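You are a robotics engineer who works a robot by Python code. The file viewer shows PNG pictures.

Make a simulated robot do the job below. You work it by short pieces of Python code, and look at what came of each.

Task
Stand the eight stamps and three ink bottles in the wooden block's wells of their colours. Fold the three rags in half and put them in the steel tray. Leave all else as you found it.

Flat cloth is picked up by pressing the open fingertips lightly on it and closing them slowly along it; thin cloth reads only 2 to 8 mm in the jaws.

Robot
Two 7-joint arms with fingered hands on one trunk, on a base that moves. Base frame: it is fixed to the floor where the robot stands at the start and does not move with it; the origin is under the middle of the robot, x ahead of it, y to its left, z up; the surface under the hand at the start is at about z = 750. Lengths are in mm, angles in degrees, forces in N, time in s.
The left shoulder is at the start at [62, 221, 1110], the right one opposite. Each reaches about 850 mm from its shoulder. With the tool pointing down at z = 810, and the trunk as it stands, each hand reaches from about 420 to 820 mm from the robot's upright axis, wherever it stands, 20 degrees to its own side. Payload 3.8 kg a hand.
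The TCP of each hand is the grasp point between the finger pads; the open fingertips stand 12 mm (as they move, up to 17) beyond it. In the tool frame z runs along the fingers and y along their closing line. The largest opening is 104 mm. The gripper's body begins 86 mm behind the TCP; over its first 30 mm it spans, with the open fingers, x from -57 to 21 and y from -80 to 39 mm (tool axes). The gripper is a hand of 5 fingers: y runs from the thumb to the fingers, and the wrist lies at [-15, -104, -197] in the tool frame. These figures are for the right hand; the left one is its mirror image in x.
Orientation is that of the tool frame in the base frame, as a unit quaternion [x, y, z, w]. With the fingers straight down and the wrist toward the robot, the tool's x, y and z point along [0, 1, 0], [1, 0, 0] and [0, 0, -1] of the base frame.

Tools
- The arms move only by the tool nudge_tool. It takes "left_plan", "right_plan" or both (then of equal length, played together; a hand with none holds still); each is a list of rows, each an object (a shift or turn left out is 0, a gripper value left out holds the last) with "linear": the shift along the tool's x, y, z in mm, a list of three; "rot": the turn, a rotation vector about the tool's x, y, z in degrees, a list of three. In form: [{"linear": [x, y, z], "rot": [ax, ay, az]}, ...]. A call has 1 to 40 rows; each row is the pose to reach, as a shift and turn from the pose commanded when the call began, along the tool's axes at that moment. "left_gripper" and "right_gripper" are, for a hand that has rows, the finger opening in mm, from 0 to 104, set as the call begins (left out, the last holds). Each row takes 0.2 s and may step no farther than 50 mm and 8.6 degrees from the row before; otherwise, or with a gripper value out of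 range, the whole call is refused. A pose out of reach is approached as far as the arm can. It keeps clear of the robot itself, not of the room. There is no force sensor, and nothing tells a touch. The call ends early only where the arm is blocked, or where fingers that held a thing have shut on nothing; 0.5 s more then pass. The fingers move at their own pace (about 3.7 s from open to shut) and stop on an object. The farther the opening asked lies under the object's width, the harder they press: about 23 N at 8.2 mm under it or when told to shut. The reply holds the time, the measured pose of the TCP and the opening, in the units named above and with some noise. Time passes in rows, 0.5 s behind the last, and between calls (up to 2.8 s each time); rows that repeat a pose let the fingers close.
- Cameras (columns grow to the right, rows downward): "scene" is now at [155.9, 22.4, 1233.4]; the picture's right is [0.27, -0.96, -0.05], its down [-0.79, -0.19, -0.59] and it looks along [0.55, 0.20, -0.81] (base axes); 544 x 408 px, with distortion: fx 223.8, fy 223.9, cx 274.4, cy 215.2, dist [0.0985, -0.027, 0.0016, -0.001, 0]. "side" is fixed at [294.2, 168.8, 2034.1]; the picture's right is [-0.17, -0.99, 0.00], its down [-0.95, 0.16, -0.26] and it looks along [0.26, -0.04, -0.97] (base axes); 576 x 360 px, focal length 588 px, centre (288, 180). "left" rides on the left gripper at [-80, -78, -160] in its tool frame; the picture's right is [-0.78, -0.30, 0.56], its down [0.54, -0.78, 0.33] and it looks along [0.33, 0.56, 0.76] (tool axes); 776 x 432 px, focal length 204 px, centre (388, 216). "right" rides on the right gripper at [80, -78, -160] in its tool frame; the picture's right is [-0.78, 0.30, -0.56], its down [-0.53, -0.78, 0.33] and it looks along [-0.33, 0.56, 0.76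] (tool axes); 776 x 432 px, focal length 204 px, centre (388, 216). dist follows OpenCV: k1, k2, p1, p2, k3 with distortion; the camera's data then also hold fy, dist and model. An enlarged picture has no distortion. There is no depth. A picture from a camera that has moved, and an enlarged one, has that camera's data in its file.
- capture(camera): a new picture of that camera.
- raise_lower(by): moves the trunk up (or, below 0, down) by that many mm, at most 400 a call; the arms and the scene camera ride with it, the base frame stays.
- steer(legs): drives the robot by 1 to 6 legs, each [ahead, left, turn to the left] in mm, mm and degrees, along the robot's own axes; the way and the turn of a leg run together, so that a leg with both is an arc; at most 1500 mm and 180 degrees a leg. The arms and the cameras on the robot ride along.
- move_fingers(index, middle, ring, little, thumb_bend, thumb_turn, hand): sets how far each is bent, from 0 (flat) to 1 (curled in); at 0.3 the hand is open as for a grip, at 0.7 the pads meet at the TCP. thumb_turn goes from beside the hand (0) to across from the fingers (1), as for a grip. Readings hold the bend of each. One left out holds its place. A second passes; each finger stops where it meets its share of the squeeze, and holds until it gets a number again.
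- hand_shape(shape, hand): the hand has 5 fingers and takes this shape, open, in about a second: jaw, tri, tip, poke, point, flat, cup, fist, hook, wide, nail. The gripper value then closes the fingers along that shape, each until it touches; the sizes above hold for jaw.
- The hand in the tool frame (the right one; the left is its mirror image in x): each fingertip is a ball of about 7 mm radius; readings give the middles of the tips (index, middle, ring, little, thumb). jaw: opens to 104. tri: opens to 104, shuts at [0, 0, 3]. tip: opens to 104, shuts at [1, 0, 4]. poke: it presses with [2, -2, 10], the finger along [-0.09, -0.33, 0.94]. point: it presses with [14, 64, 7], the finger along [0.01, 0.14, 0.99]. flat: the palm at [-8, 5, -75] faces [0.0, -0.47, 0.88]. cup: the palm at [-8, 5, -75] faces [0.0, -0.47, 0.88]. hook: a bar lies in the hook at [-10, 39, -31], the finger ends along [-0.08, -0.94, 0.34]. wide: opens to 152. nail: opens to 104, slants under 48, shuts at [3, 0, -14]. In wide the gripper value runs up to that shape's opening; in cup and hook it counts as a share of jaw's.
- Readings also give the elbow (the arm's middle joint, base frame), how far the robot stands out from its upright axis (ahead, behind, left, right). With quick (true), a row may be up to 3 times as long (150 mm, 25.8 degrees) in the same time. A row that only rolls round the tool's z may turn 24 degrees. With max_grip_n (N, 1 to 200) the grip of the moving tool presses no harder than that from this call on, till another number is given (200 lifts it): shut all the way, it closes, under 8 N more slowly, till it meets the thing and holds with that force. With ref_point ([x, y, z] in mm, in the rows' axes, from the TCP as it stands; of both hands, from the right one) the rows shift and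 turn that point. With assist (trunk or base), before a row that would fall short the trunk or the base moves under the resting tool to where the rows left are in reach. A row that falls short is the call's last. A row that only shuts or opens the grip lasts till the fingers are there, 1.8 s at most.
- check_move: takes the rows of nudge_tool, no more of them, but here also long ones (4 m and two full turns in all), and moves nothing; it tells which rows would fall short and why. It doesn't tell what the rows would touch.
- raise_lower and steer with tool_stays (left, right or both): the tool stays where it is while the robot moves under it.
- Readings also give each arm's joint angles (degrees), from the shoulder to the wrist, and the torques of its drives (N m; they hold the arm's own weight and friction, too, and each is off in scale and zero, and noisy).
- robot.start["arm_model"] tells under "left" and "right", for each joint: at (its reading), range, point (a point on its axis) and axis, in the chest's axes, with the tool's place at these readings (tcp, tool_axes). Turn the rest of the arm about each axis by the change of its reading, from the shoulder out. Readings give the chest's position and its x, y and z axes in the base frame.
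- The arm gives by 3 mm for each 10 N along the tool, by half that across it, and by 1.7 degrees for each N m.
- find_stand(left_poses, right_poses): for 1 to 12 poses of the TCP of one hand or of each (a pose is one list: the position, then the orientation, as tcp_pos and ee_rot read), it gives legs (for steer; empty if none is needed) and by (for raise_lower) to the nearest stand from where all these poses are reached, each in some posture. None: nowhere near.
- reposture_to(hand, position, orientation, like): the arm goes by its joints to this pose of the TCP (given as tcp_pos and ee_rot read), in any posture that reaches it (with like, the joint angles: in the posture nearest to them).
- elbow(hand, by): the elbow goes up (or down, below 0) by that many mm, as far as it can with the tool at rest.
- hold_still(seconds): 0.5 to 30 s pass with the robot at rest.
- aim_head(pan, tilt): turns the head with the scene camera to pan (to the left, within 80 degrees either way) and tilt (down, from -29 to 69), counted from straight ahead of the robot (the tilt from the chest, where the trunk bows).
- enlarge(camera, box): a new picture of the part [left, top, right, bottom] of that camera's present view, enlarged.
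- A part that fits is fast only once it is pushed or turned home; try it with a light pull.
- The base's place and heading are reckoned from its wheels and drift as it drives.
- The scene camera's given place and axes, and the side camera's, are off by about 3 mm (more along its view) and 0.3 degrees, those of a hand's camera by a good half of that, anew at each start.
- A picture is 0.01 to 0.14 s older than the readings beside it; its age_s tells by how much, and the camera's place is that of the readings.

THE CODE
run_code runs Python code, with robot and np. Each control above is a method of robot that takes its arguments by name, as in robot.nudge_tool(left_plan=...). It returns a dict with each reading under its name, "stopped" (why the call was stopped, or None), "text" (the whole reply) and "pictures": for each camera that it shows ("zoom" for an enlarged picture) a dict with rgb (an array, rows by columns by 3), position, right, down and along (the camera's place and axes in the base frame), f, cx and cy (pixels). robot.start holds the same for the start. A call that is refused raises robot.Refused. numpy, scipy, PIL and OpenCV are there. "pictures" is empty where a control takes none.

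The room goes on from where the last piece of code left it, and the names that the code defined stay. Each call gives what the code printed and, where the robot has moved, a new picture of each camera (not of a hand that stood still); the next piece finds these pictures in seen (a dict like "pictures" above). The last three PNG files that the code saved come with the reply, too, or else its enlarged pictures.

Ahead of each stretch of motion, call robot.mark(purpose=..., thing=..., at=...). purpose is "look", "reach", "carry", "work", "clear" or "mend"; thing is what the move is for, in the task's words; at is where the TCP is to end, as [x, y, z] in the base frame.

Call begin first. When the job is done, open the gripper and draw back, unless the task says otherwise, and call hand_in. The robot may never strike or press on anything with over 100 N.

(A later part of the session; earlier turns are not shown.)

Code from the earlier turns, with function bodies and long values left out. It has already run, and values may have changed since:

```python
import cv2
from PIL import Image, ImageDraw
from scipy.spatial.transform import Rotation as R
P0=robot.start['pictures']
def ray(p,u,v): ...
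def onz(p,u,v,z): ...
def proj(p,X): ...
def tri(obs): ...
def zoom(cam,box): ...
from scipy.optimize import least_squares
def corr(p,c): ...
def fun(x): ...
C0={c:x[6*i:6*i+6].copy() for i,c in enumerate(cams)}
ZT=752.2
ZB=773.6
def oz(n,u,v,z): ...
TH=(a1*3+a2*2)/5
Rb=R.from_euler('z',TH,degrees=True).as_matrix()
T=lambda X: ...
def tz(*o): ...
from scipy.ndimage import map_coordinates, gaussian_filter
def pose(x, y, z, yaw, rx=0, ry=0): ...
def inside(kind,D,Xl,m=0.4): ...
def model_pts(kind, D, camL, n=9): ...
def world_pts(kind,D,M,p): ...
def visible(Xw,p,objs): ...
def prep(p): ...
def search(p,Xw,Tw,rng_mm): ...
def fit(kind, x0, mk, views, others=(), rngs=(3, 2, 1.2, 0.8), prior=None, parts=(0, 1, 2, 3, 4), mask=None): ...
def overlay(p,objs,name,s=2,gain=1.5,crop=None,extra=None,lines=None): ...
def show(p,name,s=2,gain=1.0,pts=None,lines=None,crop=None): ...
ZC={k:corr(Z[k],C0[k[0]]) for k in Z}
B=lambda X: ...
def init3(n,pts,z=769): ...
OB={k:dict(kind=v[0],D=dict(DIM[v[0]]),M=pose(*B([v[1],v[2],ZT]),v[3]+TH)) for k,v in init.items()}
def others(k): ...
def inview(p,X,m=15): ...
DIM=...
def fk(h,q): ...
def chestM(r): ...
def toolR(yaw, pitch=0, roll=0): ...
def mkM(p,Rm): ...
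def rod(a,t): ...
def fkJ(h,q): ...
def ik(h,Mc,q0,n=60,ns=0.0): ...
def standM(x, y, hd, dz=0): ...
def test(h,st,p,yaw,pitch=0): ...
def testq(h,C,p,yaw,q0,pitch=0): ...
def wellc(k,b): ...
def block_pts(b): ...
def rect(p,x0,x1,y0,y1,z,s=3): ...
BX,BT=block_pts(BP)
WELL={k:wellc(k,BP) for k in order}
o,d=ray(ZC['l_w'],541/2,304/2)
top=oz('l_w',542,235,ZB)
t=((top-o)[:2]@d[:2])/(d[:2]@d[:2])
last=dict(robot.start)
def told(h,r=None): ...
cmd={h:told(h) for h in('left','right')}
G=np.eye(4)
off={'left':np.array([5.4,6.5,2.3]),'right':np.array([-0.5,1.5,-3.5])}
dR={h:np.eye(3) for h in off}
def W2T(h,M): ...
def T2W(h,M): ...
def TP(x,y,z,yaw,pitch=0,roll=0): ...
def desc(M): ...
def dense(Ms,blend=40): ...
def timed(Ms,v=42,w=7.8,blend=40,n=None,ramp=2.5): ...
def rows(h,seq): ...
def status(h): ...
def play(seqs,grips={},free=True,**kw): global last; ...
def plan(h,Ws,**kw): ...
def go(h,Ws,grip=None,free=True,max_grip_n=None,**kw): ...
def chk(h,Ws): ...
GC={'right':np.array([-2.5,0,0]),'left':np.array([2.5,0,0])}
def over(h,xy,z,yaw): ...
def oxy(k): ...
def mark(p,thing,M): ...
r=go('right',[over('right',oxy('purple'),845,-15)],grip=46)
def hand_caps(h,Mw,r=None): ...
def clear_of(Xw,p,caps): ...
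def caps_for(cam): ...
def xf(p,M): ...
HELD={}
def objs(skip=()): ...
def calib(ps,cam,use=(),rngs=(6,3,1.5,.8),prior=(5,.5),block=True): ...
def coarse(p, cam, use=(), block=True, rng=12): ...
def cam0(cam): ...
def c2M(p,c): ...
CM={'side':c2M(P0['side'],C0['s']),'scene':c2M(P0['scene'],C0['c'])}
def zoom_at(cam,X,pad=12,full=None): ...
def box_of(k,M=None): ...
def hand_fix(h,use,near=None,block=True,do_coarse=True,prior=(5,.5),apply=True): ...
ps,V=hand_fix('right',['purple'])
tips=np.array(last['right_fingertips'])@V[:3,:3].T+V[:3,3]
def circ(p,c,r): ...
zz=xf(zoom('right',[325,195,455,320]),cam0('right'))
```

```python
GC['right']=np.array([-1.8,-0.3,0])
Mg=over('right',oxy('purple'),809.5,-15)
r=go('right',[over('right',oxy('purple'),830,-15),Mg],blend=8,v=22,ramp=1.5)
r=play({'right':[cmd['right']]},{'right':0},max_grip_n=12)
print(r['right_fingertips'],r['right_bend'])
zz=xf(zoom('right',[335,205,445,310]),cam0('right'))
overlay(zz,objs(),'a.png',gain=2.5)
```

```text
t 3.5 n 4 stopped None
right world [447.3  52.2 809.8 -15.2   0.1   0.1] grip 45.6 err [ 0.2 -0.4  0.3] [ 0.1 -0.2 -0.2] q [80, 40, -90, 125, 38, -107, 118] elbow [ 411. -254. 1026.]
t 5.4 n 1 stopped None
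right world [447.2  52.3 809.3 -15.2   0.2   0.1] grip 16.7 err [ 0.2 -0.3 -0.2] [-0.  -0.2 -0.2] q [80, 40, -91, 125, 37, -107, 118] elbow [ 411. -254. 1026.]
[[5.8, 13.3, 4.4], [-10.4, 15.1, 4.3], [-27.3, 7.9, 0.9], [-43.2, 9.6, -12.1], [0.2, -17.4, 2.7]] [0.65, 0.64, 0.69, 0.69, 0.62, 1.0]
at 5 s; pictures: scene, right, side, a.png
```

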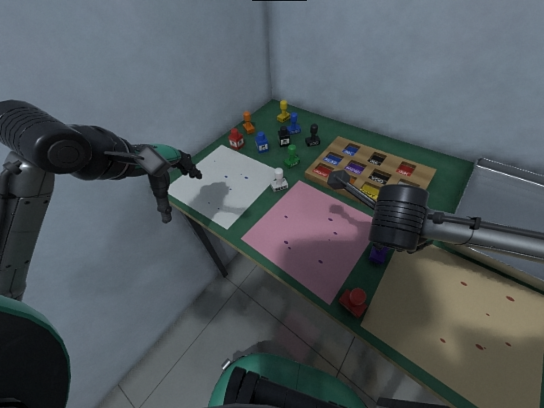

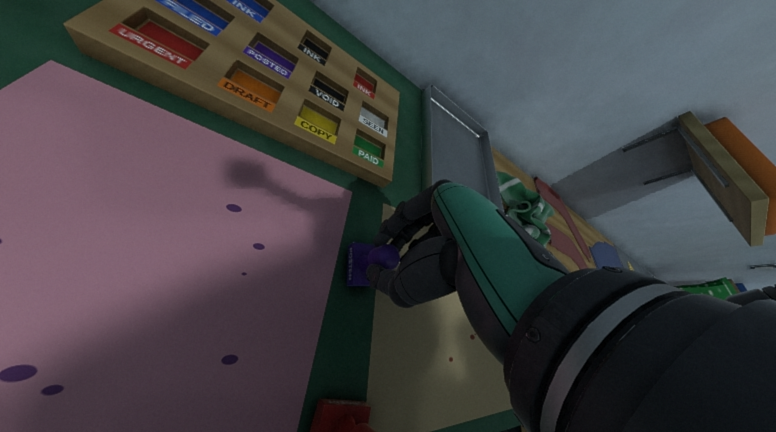

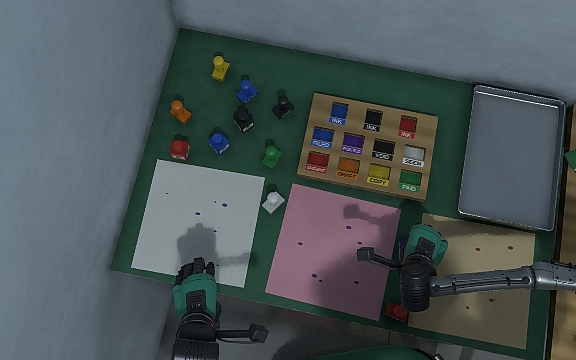

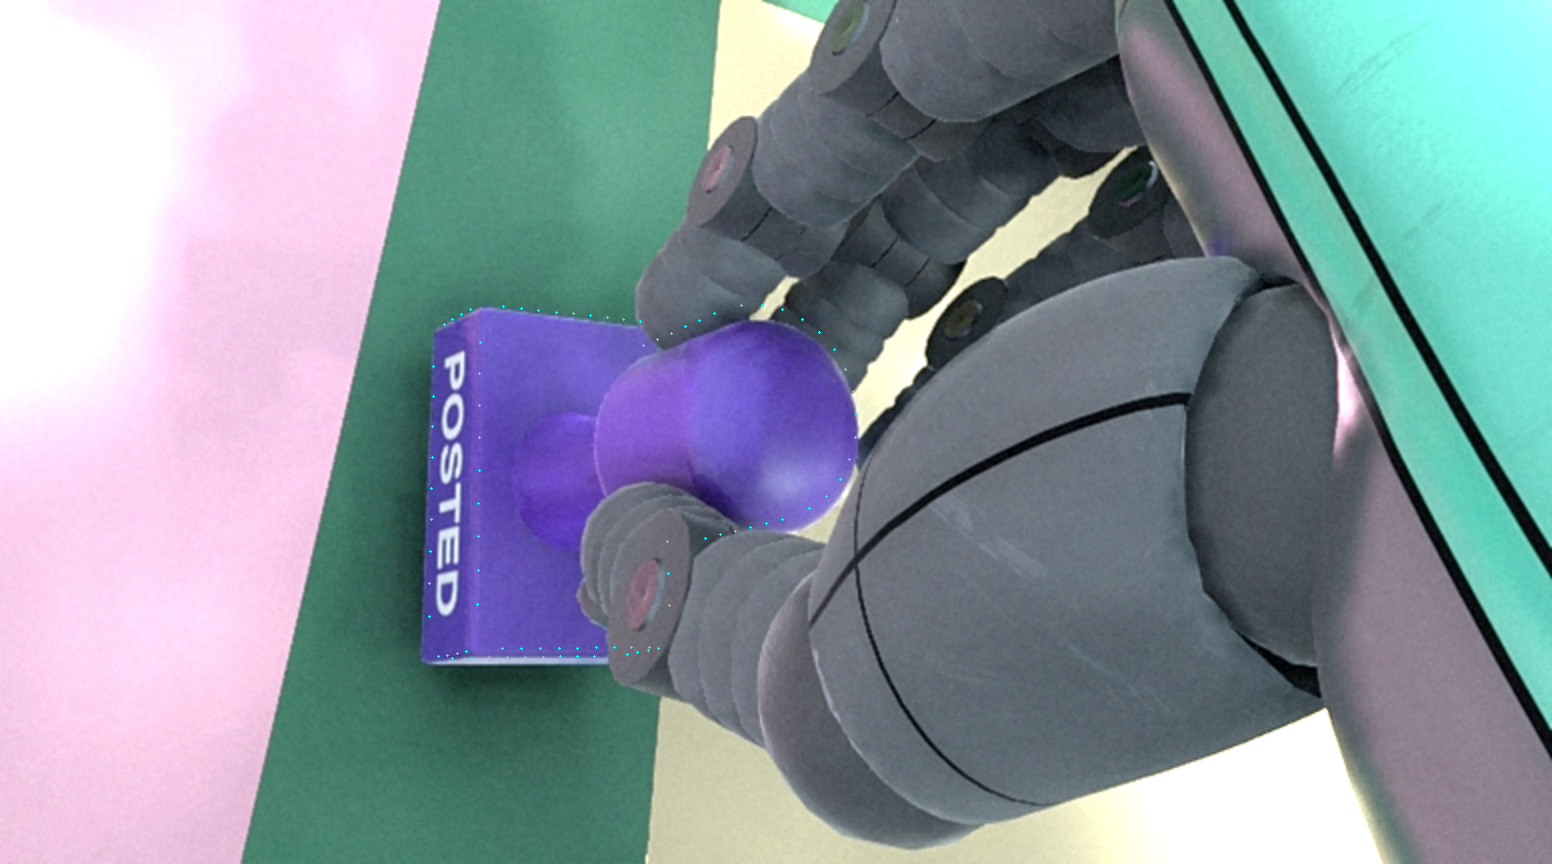

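```python
def cur(h): return T2W(h,cmd[h])
def up(M,dz): Q=M.copy();Q[2,3]+=dz;return Q
def wellM(k,z,yaw=0): return pose(*B([*WELL[k],z]),TH+yaw)
def take(h,k): HELD[h]=[k,np.linalg.inv(T2W(h,told(h)))@OB[k]['M']]
def tool_for(h,Mo): return Mo@np.linalg.inv(HELD[h][1])
take('right','purple'); HELD['right'][1][1,3]-=1
Mh=tool_for('right',wellM('purple',ZB+8))
mark('carry','purple stamp',up(Mh,-17))
r=go('right',[up(cur('right'),55),up(Mh,35),Mh],blend=40)
def measure(h,name='a',cams=('scene','side'),apply=True):
    k,Mt=HELD[h]; o=OB[k]; o['M']=T2W(h,told(h))@Mt
    near=np.concatenate([box_of(k),B([*WELL[k],ZB])+np.array([[a,b,0] for a in(-55,55) for b in(-55,55)])])
    ps,V=hand_fix(h,[],near=near,apply=apply); o['M']=V@Mt
    zo=xf(zoom_at(h,box_of(k),pad=8),V@np.linalg.inv(told(h))); views=[zo]; nm=[h]
    for cam in cams:
        full=robot.capture(camera=cam)['pictures'][cam]
        raw=[zoom_at(cam,BX,full=full,pad=4),zoom_at(cam,box_of(k),full=full,pad=18)]
        pp=[xf(p,cam0(cam)) for p in raw]
        c,e,n=calib(pp,cam,rngs=(2.5,1.2,.8),prior=(2,.15)); views.append(corr(pp[1],c)); nm.append(cam); print(cam,c.round(2),e,n)
    M0=o['M'].copy(); piv=M0@[0,0,52,1]
    def mk(x):
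        Rm=R.from_rotvec(np.radians(x[3:])).as_matrix(); return mkM(piv[:3]+x[:3]-Rm@piv[:3],Rm)@M0,o['D']
    cp={id(v):caps_for(n) for v,n in zip(views,nm)}
    x,e,n=fit(o['kind'],np.zeros(6),mk,views,objs([k]),rngs=(4,2.5,1.2,.7),prior=[2,2,2,4,4,5],mask=lambda X,p:clear_of(X,p,[(a,b,q-4) for a,b,q in cp[id(p)]]))
    o['M']=mk(x)[0]; HELD[h][1]=np.linalg.inv(V)@o['M']
    Rt=Rb.T@o['M'][:3,:3]
    print('fit',x.round(1),round(e,2),n,'| obj-well',(T(o['M'][:3,3])-[*WELL[k],ZB]).round(1),'yaw',np.degrees(np.arctan2(Rt[1,0],Rt[0,0])).round(1),'tilt',np.degrees(Rt[:2,2]).round(1),'knob in tool',(HELD[h][1]@[0,0,53,1])[:3].round(1))
    ims=[overlay(v,objs(),None,s=1.3 if i==0 else 1.0,gain=2,extra=BX) for i,v in enumerate(views)]
    W=ims[0].width+max([i.width for i in ims[1:]]+[0]); Hh=max(ims[0].height,sum(i.height for i in ims[1:])); im=Image.new('RGB',(W,Hh)); im.paste(ims[0],(0,0)); y=0
    for i in ims[1:]: im.paste(i,(ims[0].width,y)); y+=i.height
    im.save(name+'.png'); return views
vw=measure('right')
```

```text
t 8.9 n 15 stopped None
right world [666.5 211.1 838.5  65.5  -0.    0.2] grip 14.6 err [ 0.3 -0.2 -0.2] [-0.1  0.  -0.1] q [87, 18, -78, 52, 84, -52, -14] elbow [ 422. -137. 1051.]
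right visual tool [664.9 212.3 838.7  65.5   0.4  -0.5] change [-1.6  1.2  0.2] res 0.12 [114, 211]
scene [-1.42 -0.11 -1.46 -0.08 -0.12  0.09] 0.07 [276, 203]
side [ 1.01 -0.53 -0.15 -0.01  0.06  0.1 ] 0.07 [166, 90]
fit [ 0.7 -0.5  0.4  2.   2.8 -0.8] 0.11 [45, 67, 49] | obj-well [-3.1  1.   8.5] yaw -0.8 tilt [ 3.  -0.2] knob in tool [-2.6 -1.5  3.7]
at 9 s; pictures: scene, right, side, a.png
```

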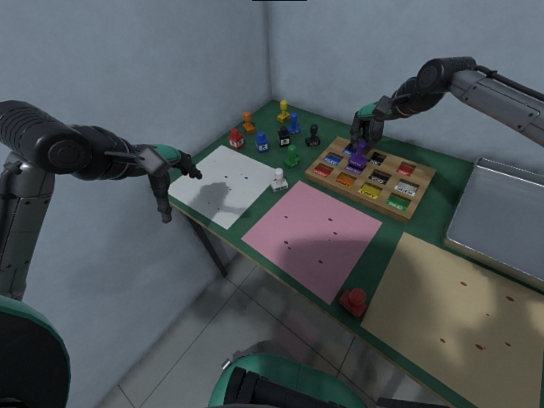

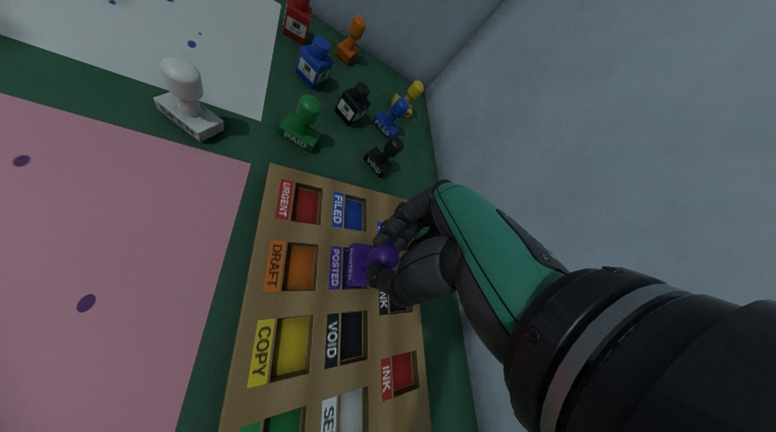

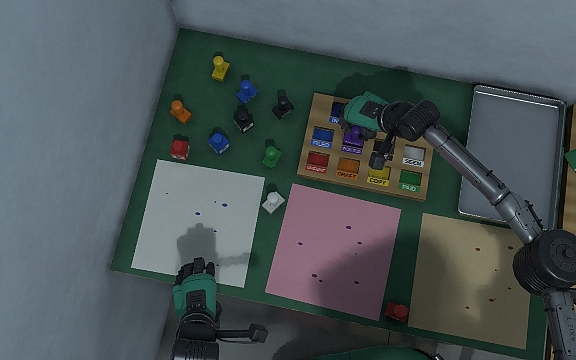

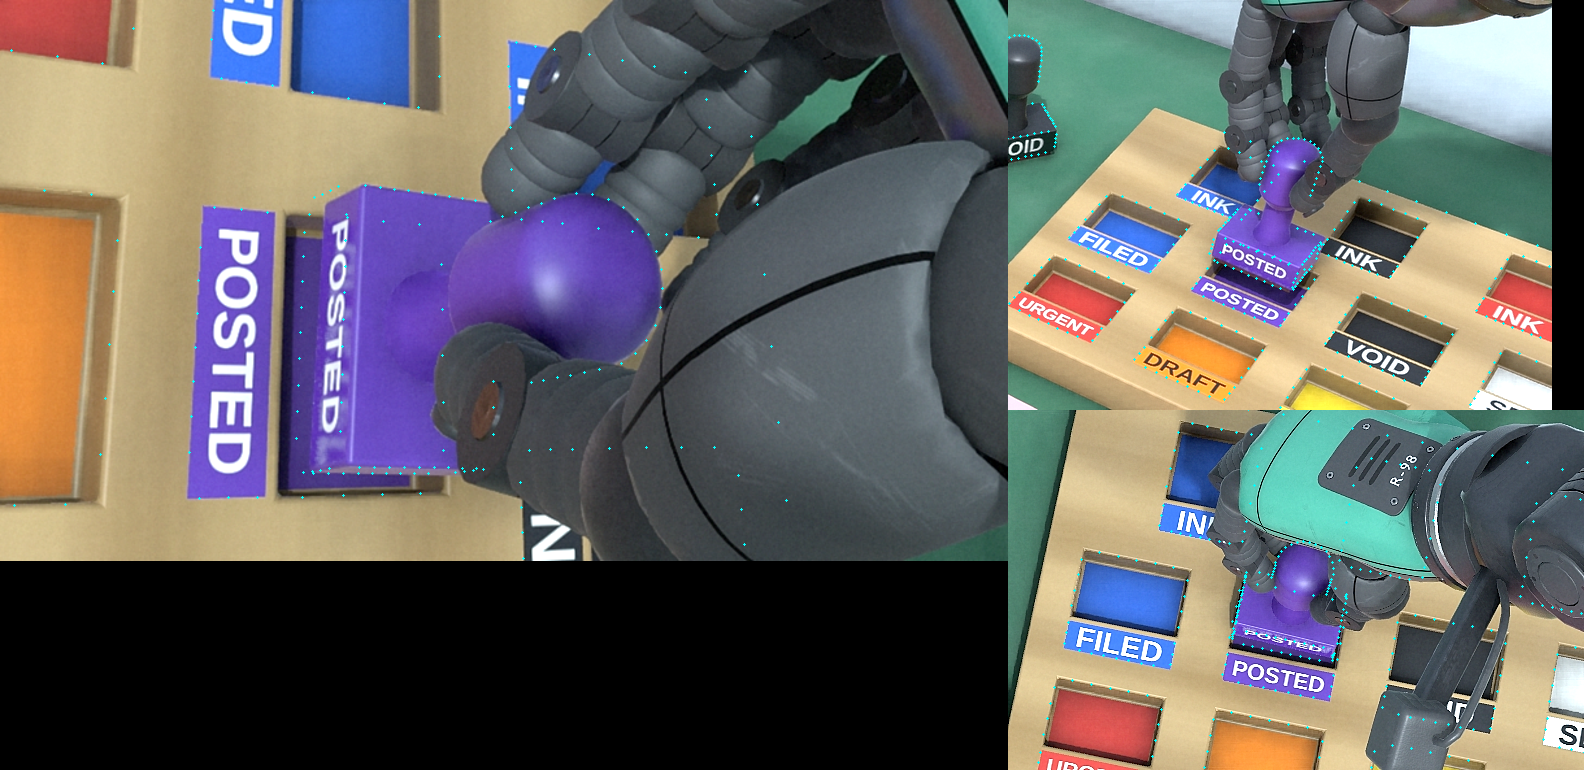

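```python
def delabel(p,k):
    q={a:b for a,b in p.items() if a!='_g'}
    if k.startswith('ink'): return q
    sc=p['f']/((OB[k]['M'][:3,3]-p['position'])@p['along']); n=int(2.4*sc)//2*2+1
    ker=cv2.getStructuringElement(cv2.MORPH_ELLIPSE,(max(n,3),)*2)
    q['rgb']=cv2.morphologyEx(cv2.GaussianBlur(p['rgb'],(0,0),.6),cv2.MORPH_CLOSE if k in('yellow','orange','white') else cv2.MORPH_OPEN,ker); return q
def escore(k,M,views,cp):
    s=0;n=0;o=OB[k]
    for p in views:
        Xw,Tw,I=world_pts(o['kind'],o['D'],M,p); v=visible(Xw,p,[(o['kind'],o['D'],M)]+objs([k]))&clear_of(Xw,p,cp[id(p)])
        if v.sum()<3: continue
        e,nr,ok,w,sc=search(p,Xw[v],Tw[v],.8); d=np.abs(((proj(p,Xw[v])-e)*nr).sum(1))/sc
        s+=(ok*w*np.exp(-.5*(d/.4)**2)).sum();n+=v.sum()
    return s/max(n,1)
def fit_obj(k,views,nm,M0,prior=(2,2,2,4,4,5),starts=6,piv_z=52):
    o=OB[k]; vs=[delabel(v,k) for v in views]; piv=M0@[0,0,piv_z,1]
    def mk(x):
        Rm=R.from_rotvec(np.radians(x[3:])).as_matrix(); return mkM(piv[:3]+x[:3]-Rm@piv[:3],Rm)@M0,o['D']
    cp={id(v):[(a,b,q-4) for a,b,q in caps_for(n)] for v,n in zip(vs,nm)}; rs=np.random.RandomState(0); res=[]
    for i in range(starts):
        x0=rs.randn(6)*[.7,.7,.5,2,2,2]*(i>1)
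        x,e,n=fit(o['kind'],x0,mk,vs,objs([k]),rngs=(3.5,2,1.2,.7) if i==1 else (2,1.2,.7),prior=prior,mask=lambda X,p:clear_of(X,p,cp[id(p)]))
        res.append((escore(k,mk(x)[0],vs,cp),x,e,n))
    res.sort(key=lambda a:-a[0]); print('scores',[round(a[0],2) for a in res],'x',res[0][1].round(1),res[0][3])
    return mk(res[0][1])[0]
def montage(views,name):
    ims=[overlay(v,objs(),None,s=1.3 if i==0 else 1.0,gain=2,extra=BX[clear_of(BX,v,caps_for('left')[:0])&visible(BX,v,objs())]) for i,v in enumerate(views)]
    W=ims[0].width+max([i.width for i in ims[1:]]+[0]); Hh=max(ims[0].height,sum(i.height for i in ims[1:])); im=Image.new('RGB',(W,Hh)); im.paste(ims[0],(0,0)); y=0
    for i in ims[1:]: im.paste(i,(ims[0].width,y)); y+=i.height
    im.save(name+'.png')
def report(k):
    o=OB[k];Rt=Rb.T@o['M'][:3,:3]
    print(k,'obj-well',(T(o['M'][:3,3])-[*WELL[k],ZB]).round(1),'yaw',np.degrees(np.arctan2(Rt[1,0],Rt[0,0])).round(1),'tilt',np.degrees(Rt[:2,2]).round(1))
def measure(h,name='a',cams=('scene','side'),coarse_=True):
    k,Mt=HELD[h]; o=OB[k]; o['M']=T2W(h,told(h))@Mt
    near=np.concatenate([box_of(k),B([*WELL[k],ZB])+np.array([[a,b,0] for a in(-55,55) for b in(-55,55)])])
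    ps,V=hand_fix(h,[],near=near,do_coarse=coarse_); o['M']=V@Mt
    zo=xf(zoom_at(h,box_of(k),pad=8),V@np.linalg.inv(told(h))); views=[zo]; nm=[h]
    for cam in cams:
        full=robot.capture(camera=cam)['pictures'][cam]
        raw=[zoom_at(cam,BX,full=full,pad=4),zoom_at(cam,box_of(k),full=full,pad=18)]
        pp=[xf(p,cam0(cam)) for p in raw]
        c,e,n=calib(pp,cam,rngs=(2.5,1.2,.8),prior=(2,.15)); views.append(corr(pp[1],c)); nm.append(cam)
        if e>.15 or min(n)<40: print(cam,c.round(2),e,n)
    o['M']=fit_obj(k,views,nm,o['M']); HELD[h][1]=np.linalg.inv(V)@o['M']
    report(k); print('knob in tool',(HELD[h][1]@[0,0,53,1])[:3].round(1))
    montage(views,name); return views
HELD['right'][1]=np.linalg.inv(mkM(B([666.5,211.1,838.5]),toolR(65.5+TH)))@wellM('purple',ZB+8)
vw=measure('right')
```

```text
right visual tool [664.9 212.3 838.6  65.5   0.4  -0.5] change [-0.  -0.  -0.1] res 0.07 [113, 208]
scores [np.float64(0.54), np.float64(0.52), np.float64(0.52), np.float64(0.51), np.float64(0.49), np.float64(0.37)] x [ 0.8 -0.6  0.4  1.7  2.6 -0.6] [38, 62, 51]
purple obj-well [-3.1  1.   8.5] yaw -0.5 tilt [ 2.6 -0.2]
knob in tool [-2.4 -1.6  3.6]
at 9 s; pictures: a.png
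```

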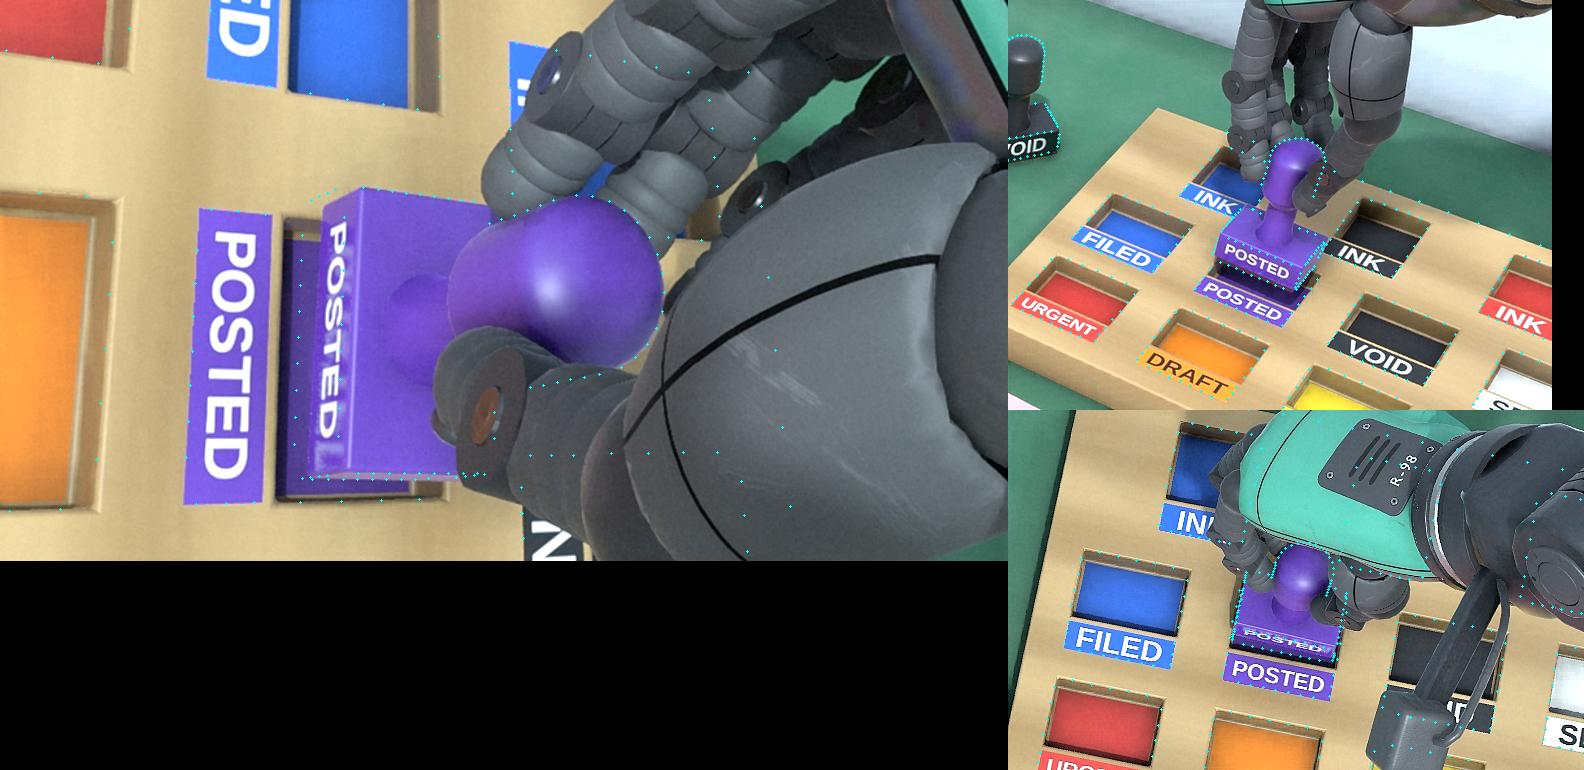

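```python
def wire(k,M=None):
    o=OB[k];D=o['D'];M=o['M'] if M is None else M;w,l=D['W']/2,D['L']/2;c=[(-w,-l),(w,-l),(w,l),(-w,l),(-w,-l)]
    L=[[(*a,D['H']) for a in c],[(*a,D['H0']) for a in c]]+[[(*a,D['H0']),(*a,D['H'])] for a in c[:4]]
    return [np.array(x,float)@M[:3,:3].T+M[:3,3] for x in L]
def crop_on(p,k,m=20):
    uv=proj(p,box_of(k));H,W=p['rgb'].shape[:2];return [max(0,uv[:,0].min()-m),max(0,uv[:,1].min()-m),min(W,uv[:,0].max()+m),min(H,uv[:,1].max()+m)]
for v,n,s in zip(vw,'abc',(2.5,4,4)): show(v,n+'.png',s,2,lines=wire('purple'),crop=crop_on(v,'purple'))
```

```text
at 9 s; pictures: a.png, b.png, c.png
```

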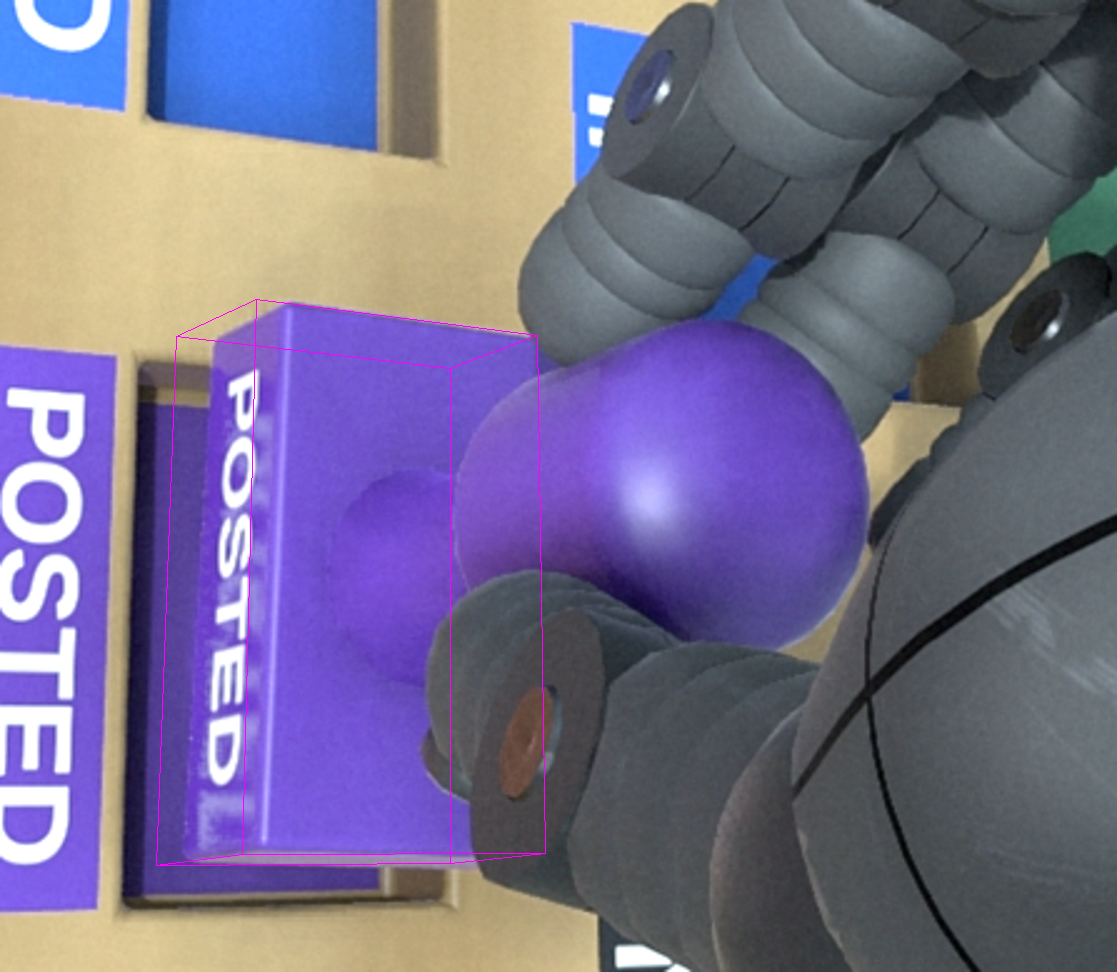

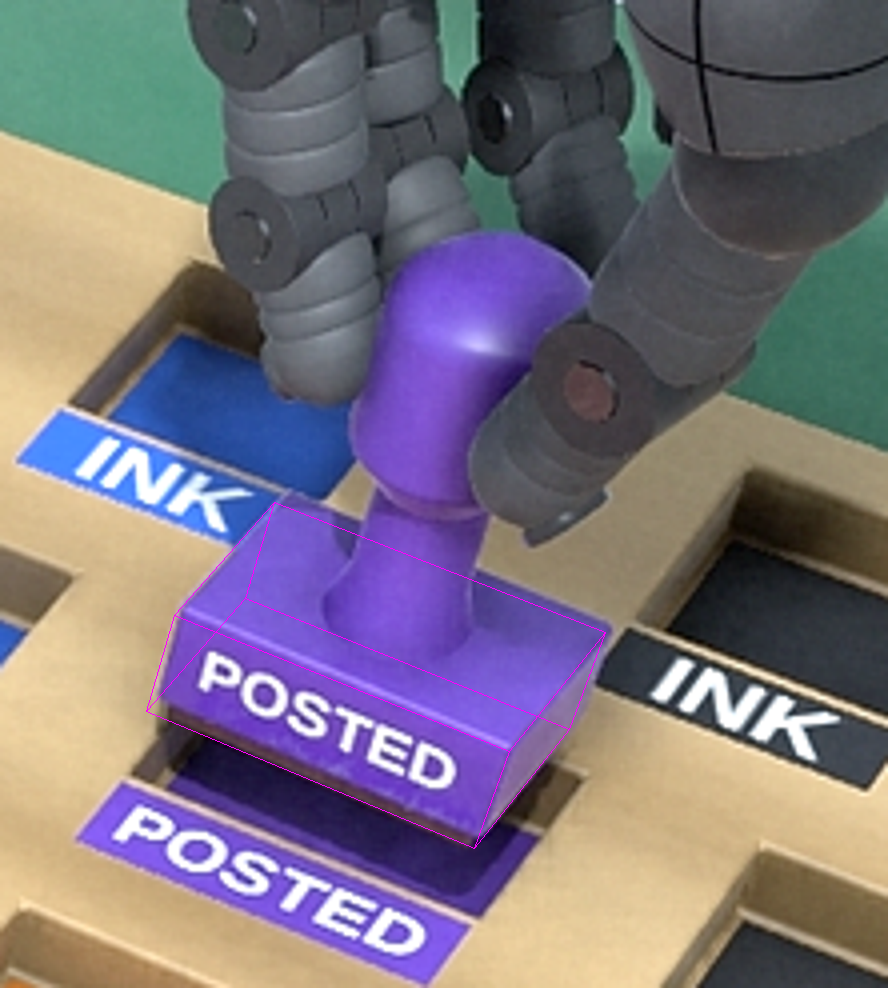

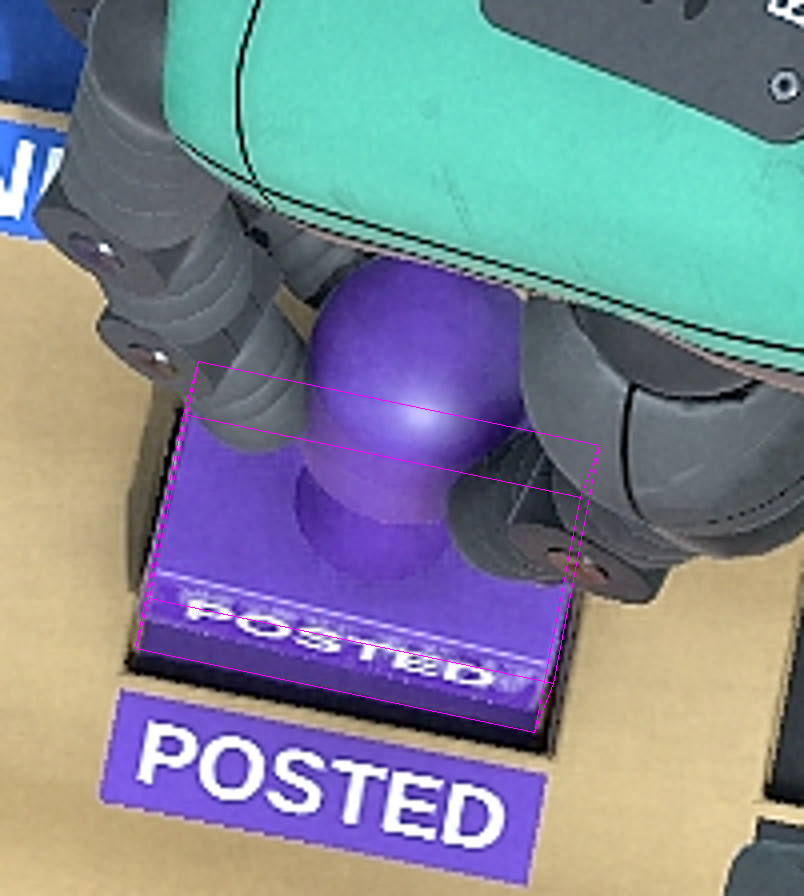

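```python
DIM['stamp'].update(H0=3.0,W=27.6,L=43.6,H=16.8)
Vpick=mkM(B([447.2,52.3,809.3]),np.eye(3))
# tool pose belonging to picture zz: same camera-in-tool as vw[0]
def camM(p): return mkM(p['position'],np.stack([p['right'],p['down'],p['along']],1))
Vnow=T2W('right',told('right')); CT=np.linalg.inv(Vnow)@camM(vw[0]); Vpick=camM(zz)@np.linalg.inv(CT)
print(desc(Vpick))
Mp=pose(*B([446.21,50.88,ZT]),-80.8+TH)
def fit_obj(k,views,nm,M0,prior=(2,2,2,4,4,5),starts=4,piv_z=52,rngs=(1.5,1,.7),usecaps=True,lab=False):
    o=OB[k]; vs=[delabel(v,k) if lab else v for v in views]; piv=M0@[0,0,piv_z,1]
    def mk(x):
        Rm=R.from_rotvec(np.radians(x[3:])).as_matrix(); return mkM(piv[:3]+x[:3]-Rm@piv[:3],Rm)@M0,o['D']
    cp={id(v):[(a,b,q-4) for a,b,q in caps_for(n)] if usecaps else [] for v,n in zip(vs,nm)}; rs=np.random.RandomState(0); res=[]
    for i in range(starts):
        x0=rs.randn(6)*np.minimum([.7,.7,.5,1,1,2],np.array(prior)/3)*(i>1)
        x,e,n=fit(o['kind'],x0,mk,vs,objs([k]),rngs=((2.5,) if i==1 else ())+tuple(rngs),prior=prior,mask=lambda X,p:clear_of(X,p,cp[id(p)]))
        res.append((escore(k,mk(x)[0],vs,cp),x,e,n))
    res.sort(key=lambda a:-a[0]); print('scores',[round(float(a[0]),2) for a in res],'x',res[0][1].round(1),res[0][3])
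    return mk(res[0][1])[0]
Mp2=fit_obj('purple',[zz],['right'],Mp,prior=(2,2,.05,.5,.5,4),piv_z=0,usecaps=False)
Mt=np.linalg.inv(Vpick)@Mp2; OB['purple']['M']=Vnow@Mt; report('purple')
show(zz,'d.png',1.5,2,lines=wire('purple',Mp2))
def montage(views,name,k):
    ims=[]
    for v in views:
        c=crop_on(v,k,8); s=560/(c[3]-c[1]); s=min(s,700/(c[2]-c[0])); o=OB[k]; Xw,_,I=world_pts(o['kind'],o['D'],o['M'],v)
        ims.append(show(v,None,s,1.9,lines=wire(k),pts=Xw[I>2],crop=c))
    im=Image.new('RGB',(sum(i.width for i in ims),max(i.height for i in ims)));x=0
    for i in ims: im.paste(i,(x,0));x+=i.width
    im.save(name+'.png')
montage(vw,'a','purple')
OB['purple']['M']=fit_obj('purple',vw,['right','scene','side'],Vnow@Mt,rngs=(1,.7),starts=1);report('purple');montage(vw,'b','purple')
```

```text
[446.4  53.3 809.1 -15.2   0.3   0.1]
scores [0.64, 0.56, 0.54, 0.53] x [-0.4  1.8  0.   1.5 -1.1 -0.5] [76]
purple obj-well [-1.1  1.2  8.2] yaw -0.6 tilt [1.3 0. ]
scores [0.75] x [-0.1 -0.1 -0.5 -0.5 -1.  -1.2] [58, 69, 45]
purple obj-well [-0.1  1.   7.7] yaw -1.8 tilt [0.1 0.1]
at 9 s; pictures: d.png, a.png, b.png
```

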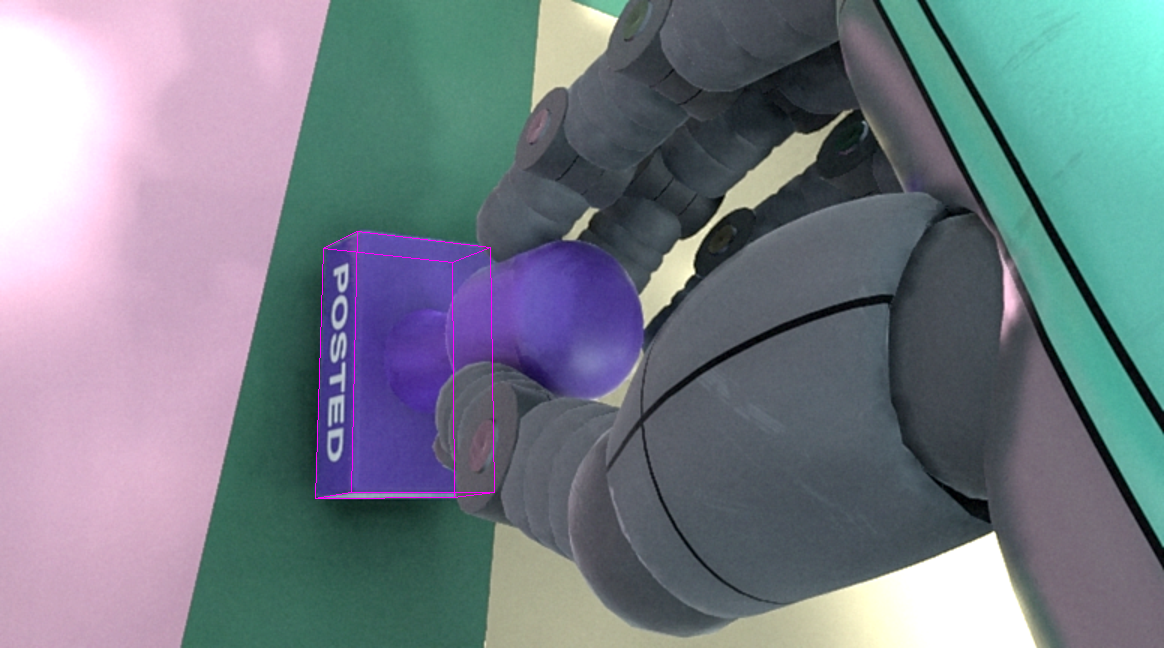

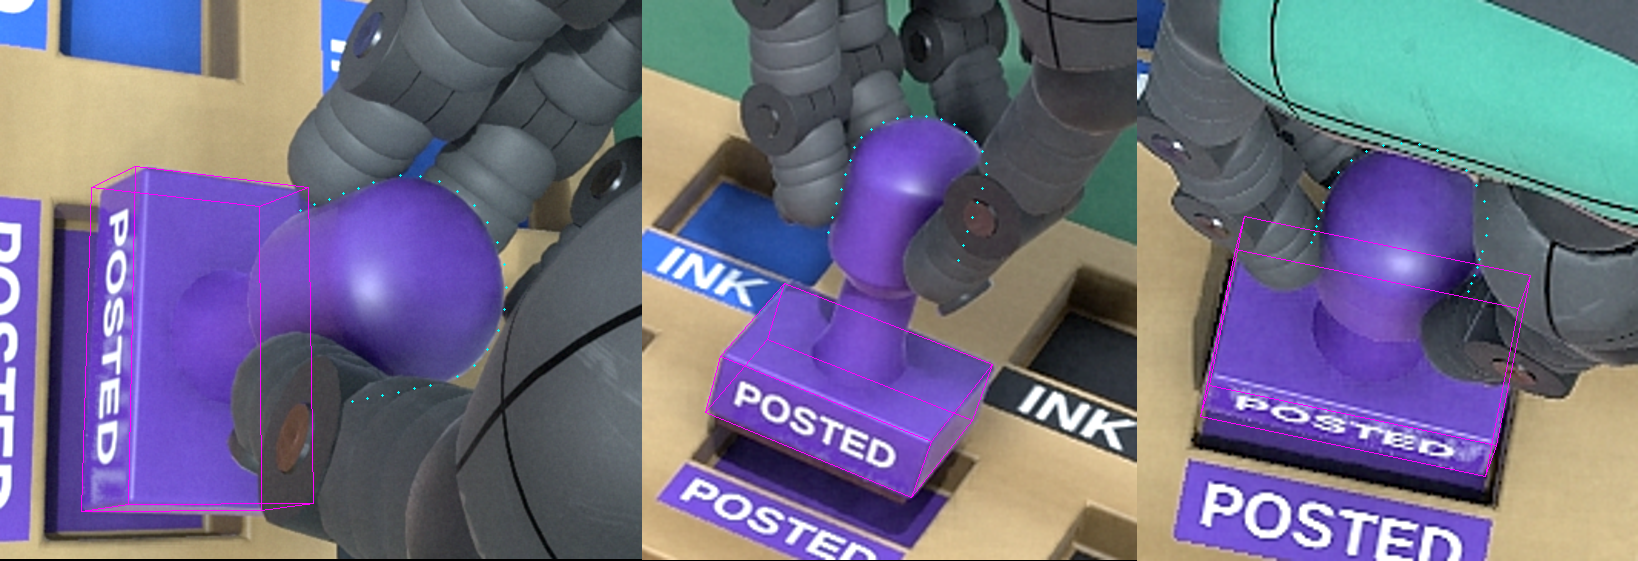

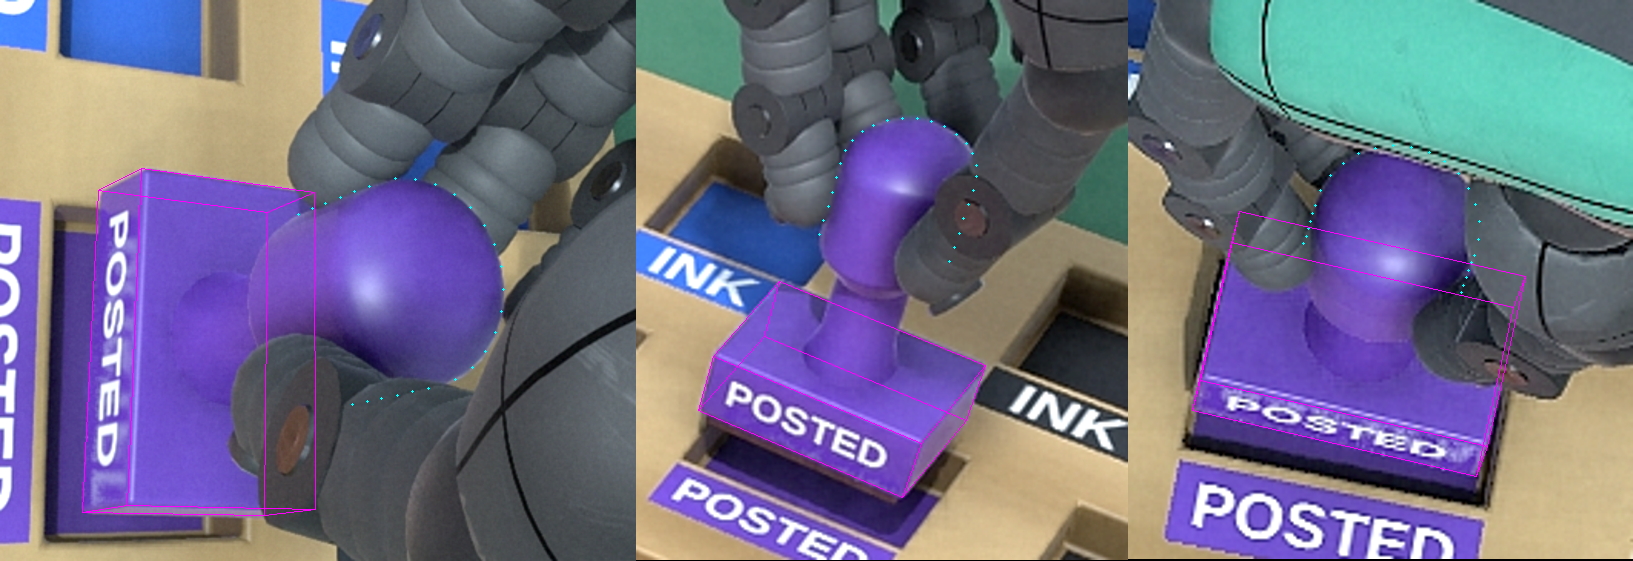

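```python
HELD['right'][1]=np.linalg.inv(Vnow)@OB['purple']['M']
ZF=764.0
def insert(h,z=ZF):
    k=HELD[h][0]; yw=0
    Rt=Rb.T@OB[k]['M'][:3,:3]; yw=90*round(np.degrees(np.arctan2(Rt[1,0],Rt[0,0]))/90)
    # moves relative to the measured pose
    D=cur(h)@np.linalg.inv(T2W(h,told(h))); D=mkM(cur(h)[:3,3]-T2W(h,told(h))[:3,3],np.eye(3))
    seq=[W2T(h,D@tool_for(h,wellM(k,zz_,yw))) for zz_ in (ZB+5,ZB+2.5,ZB-3,z+2,z)]
    play({h:seq}); OB[k]['M']=T2W(h,told(h))@HELD[h][1]
def quick(h,name='a',cams=('scene',),k=None,dofit=True):
    k=k or HELD[h][0]; views=[];nm=[]
    if h:
        near=np.concatenate([box_of(k),B([*WELL[k],ZB])+np.array([[a,b,0] for a in(-55,55) for b in(-55,55)])])
        ps,V=hand_fix(h,[],near=near,do_coarse=False)
        views=[xf(zoom_at(h,box_of(k),pad=8),V@np.linalg.inv(told(h)))];nm=[h]
        if h in HELD: OB[k]['M']=V@HELD[h][1]
    for cam in cams:
        full=robot.capture(camera=cam)['pictures'][cam]
        pp=[xf(p,cam0(cam)) for p in [zoom_at(cam,BX,full=full,pad=4),zoom_at(cam,box_of(k),full=full,pad=18)]]
        c,e,n=calib(pp,cam,rngs=(2.5,1.2,.8),prior=(2,.15)); views.append(corr(pp[1],c)); nm.append(cam)
        if e>.15 or min(n)<30: print(cam,c.round(2),e,n)
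    if dofit:
        OB[k]['M']=fit_obj(k,views,nm,OB[k]['M'],rngs=(1.3,.9,.7),starts=4)
        if h in HELD: HELD[h][1]=np.linalg.inv(V)@OB[k]['M']
    report(k); montage(views,name,k); return views
insert('right')
vw=quick('right',cams=('scene','side'),dofit=False)
```

```text
t 10.5 n 5 stopped None
right world [664.8 210.4 821.4  67.1   0.4  -0.5] grip 15.0 err [ 0.1 -0.9 -0.1] [-0.1  0.2 -0.2] q [86, 17, -78, 50, 85, -51, -18] elbow [ 420. -135. 1043.]
right visual tool [664.9 210.6 821.5  67.1   0.3  -0.5] change [0.1 0.2 0.1] res 0.08 [108, 204]
purple obj-well [-0.1 -0.7 -9.4] yaw -0.1 tilt [0.2 0.2]
at 10 s; pictures: scene, right, side, a.png
```

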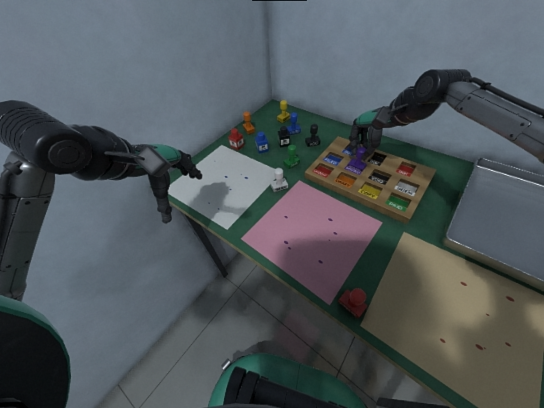

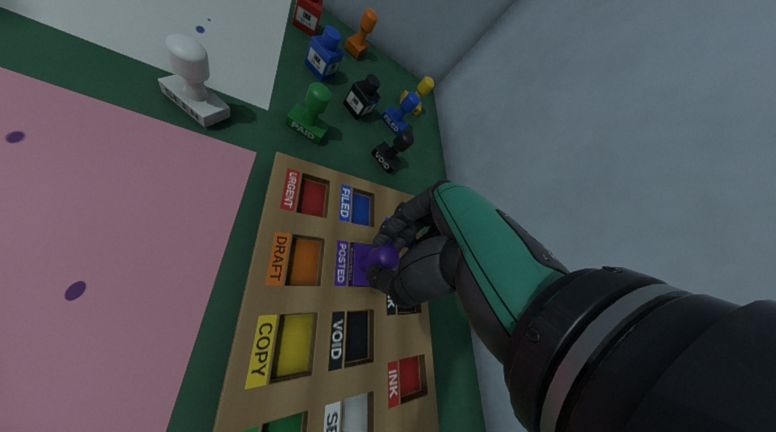

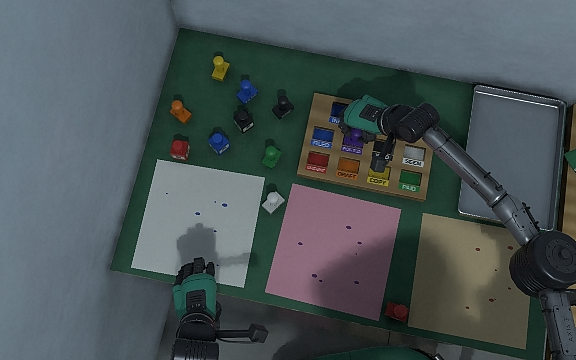

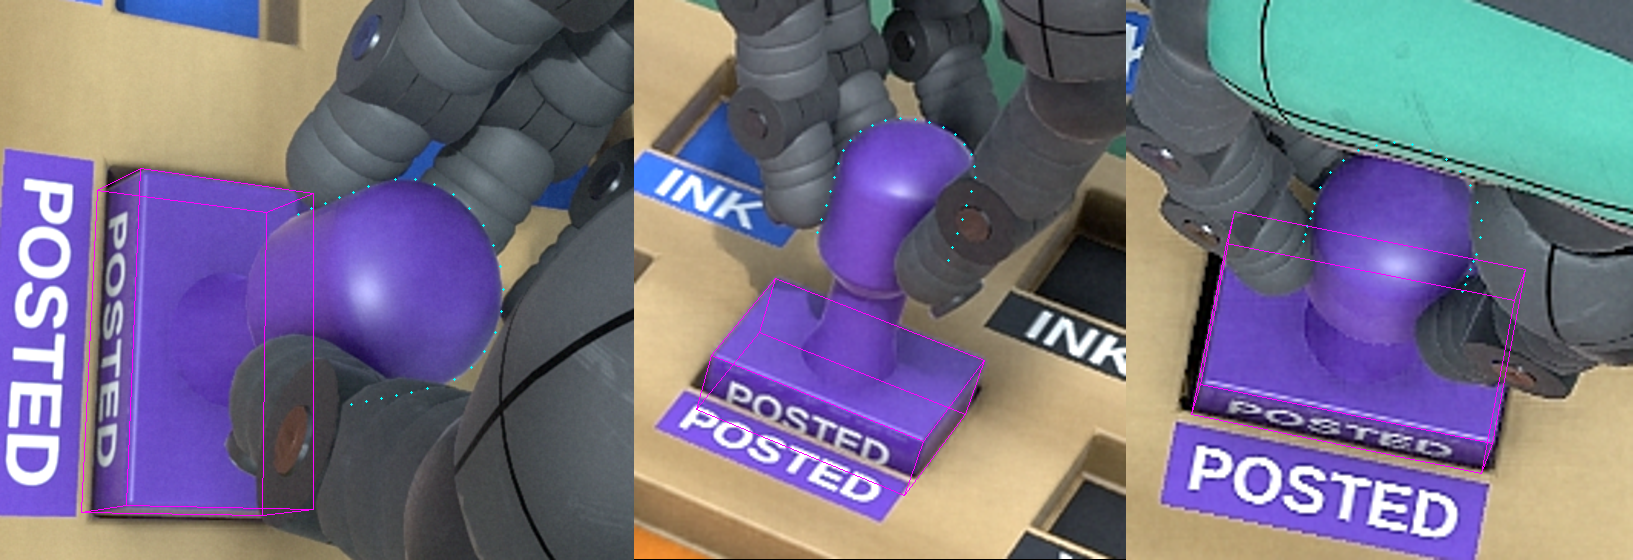

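```python
def release(h,thing,g=44):
    mark('clear',thing,up(cur(h),40)); play({h:[cmd[h]]},{h:g}); HELD.pop(h,None)
for yaw in(-30,-18,0): print(yaw,[np.round(a,0) for a in test('right',(60,150,0),(607,279,820),yaw)])
release('right','purple stamp')
GC['right']=np.array([-2.2,-1.2,0])
Mr=over('right',oxy('red'),845,-22)
mark('reach','red stamp',up(Mr,-35))
r=go('right',[up(cur('right'),55),TP(450,90,875,15),Mr],blend=[35,120])
```

```text
-30 [array([  74.,  -11.,  -73.,   66.,   19., -103.,   94.]), np.float64(0.0), np.float64(12.0), array([380.,  16., 990.])]
-18 [array([ 72.,  -7., -72.,  73.,  19., -98.,  85.]), np.float64(0.0), np.float64(16.0), array([381.,  -7., 979.])]
0 [array([ 70.,  -0., -71.,  81.,  21., -89.,  69.]), np.float64(0.0), np.float64(23.0), array([382., -39., 970.])]
t 11.9 n 1 stopped None
right world [664.9 210.5 822.   67.1   0.4  -0.5] grip 42.2 err [ 0.1 -1.   0.4] [-0.1  0.1 -0.2] q [86, 17, -78, 50, 85, -51, -18] elbow [ 420. -135. 1043.]
t 15.2 n 15 stopped None
right world [315.3  51.9 845.2 -22.1   0.3   0.1] grip 42.2 err [-0.  -0.9  0.2] [-0.  -0.3 -0.1] q [100, 22, -105, 138, 65, -115, 159] elbow [ 432. -159. 1100.]
at 15 s; pictures: scene, right, side
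```

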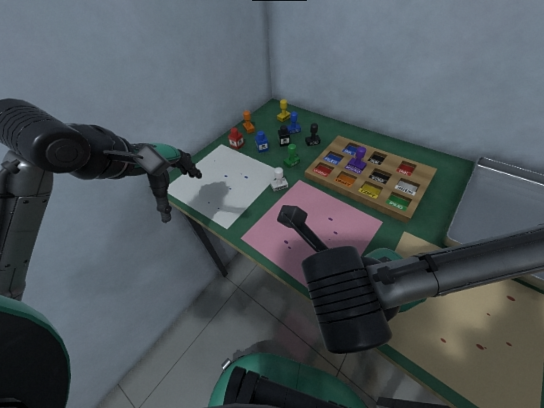

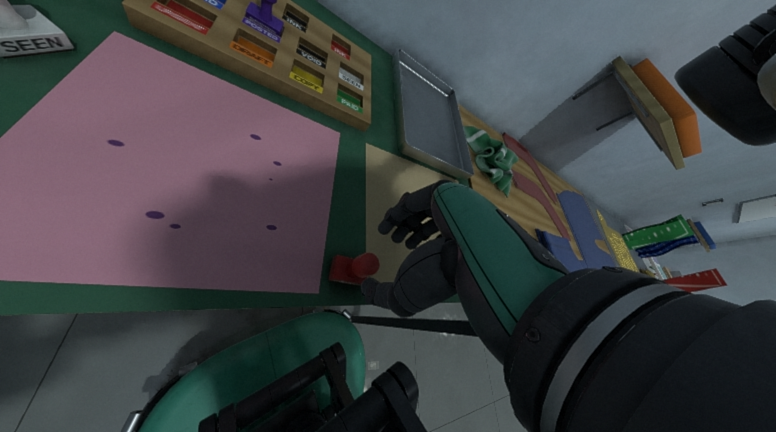

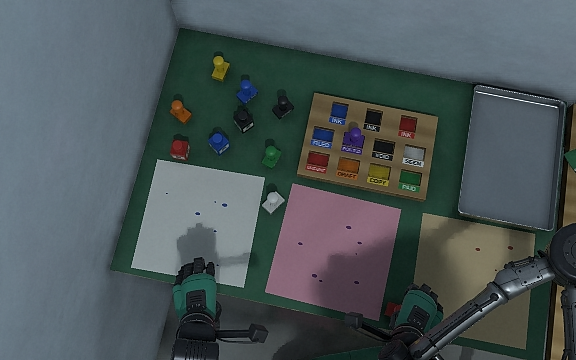

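```python
vw=quick(None,name='c',cams=('scene','side'),k='purple')
cmd['right']=told('right')
ps,V=hand_fix('right',['red'])
show(ps[0],'a.png',1.5,2.2,lines=wire('red'))
kz=xf(zoom('right',[120,290,520,432]),cam0('right'));show(kz,'b.png',2,3)
```

```text
scores [0.85, 0.85, 0.85, 0.85] x [ 0.1  1.2 -0.9 -0.2 -0.6 -1.3] [84, 89]
purple obj-well [  0.2   0.4 -10.3] yaw -1.4 tilt [-0.4  0.1]
right visual tool [316.3  52.4 844.6 -22.1   1.   -0. ] change [ 1.1  0.5 -0.6] res 0.12 [61, 199]
at 15 s; pictures: c.png, a.png, b.png
```

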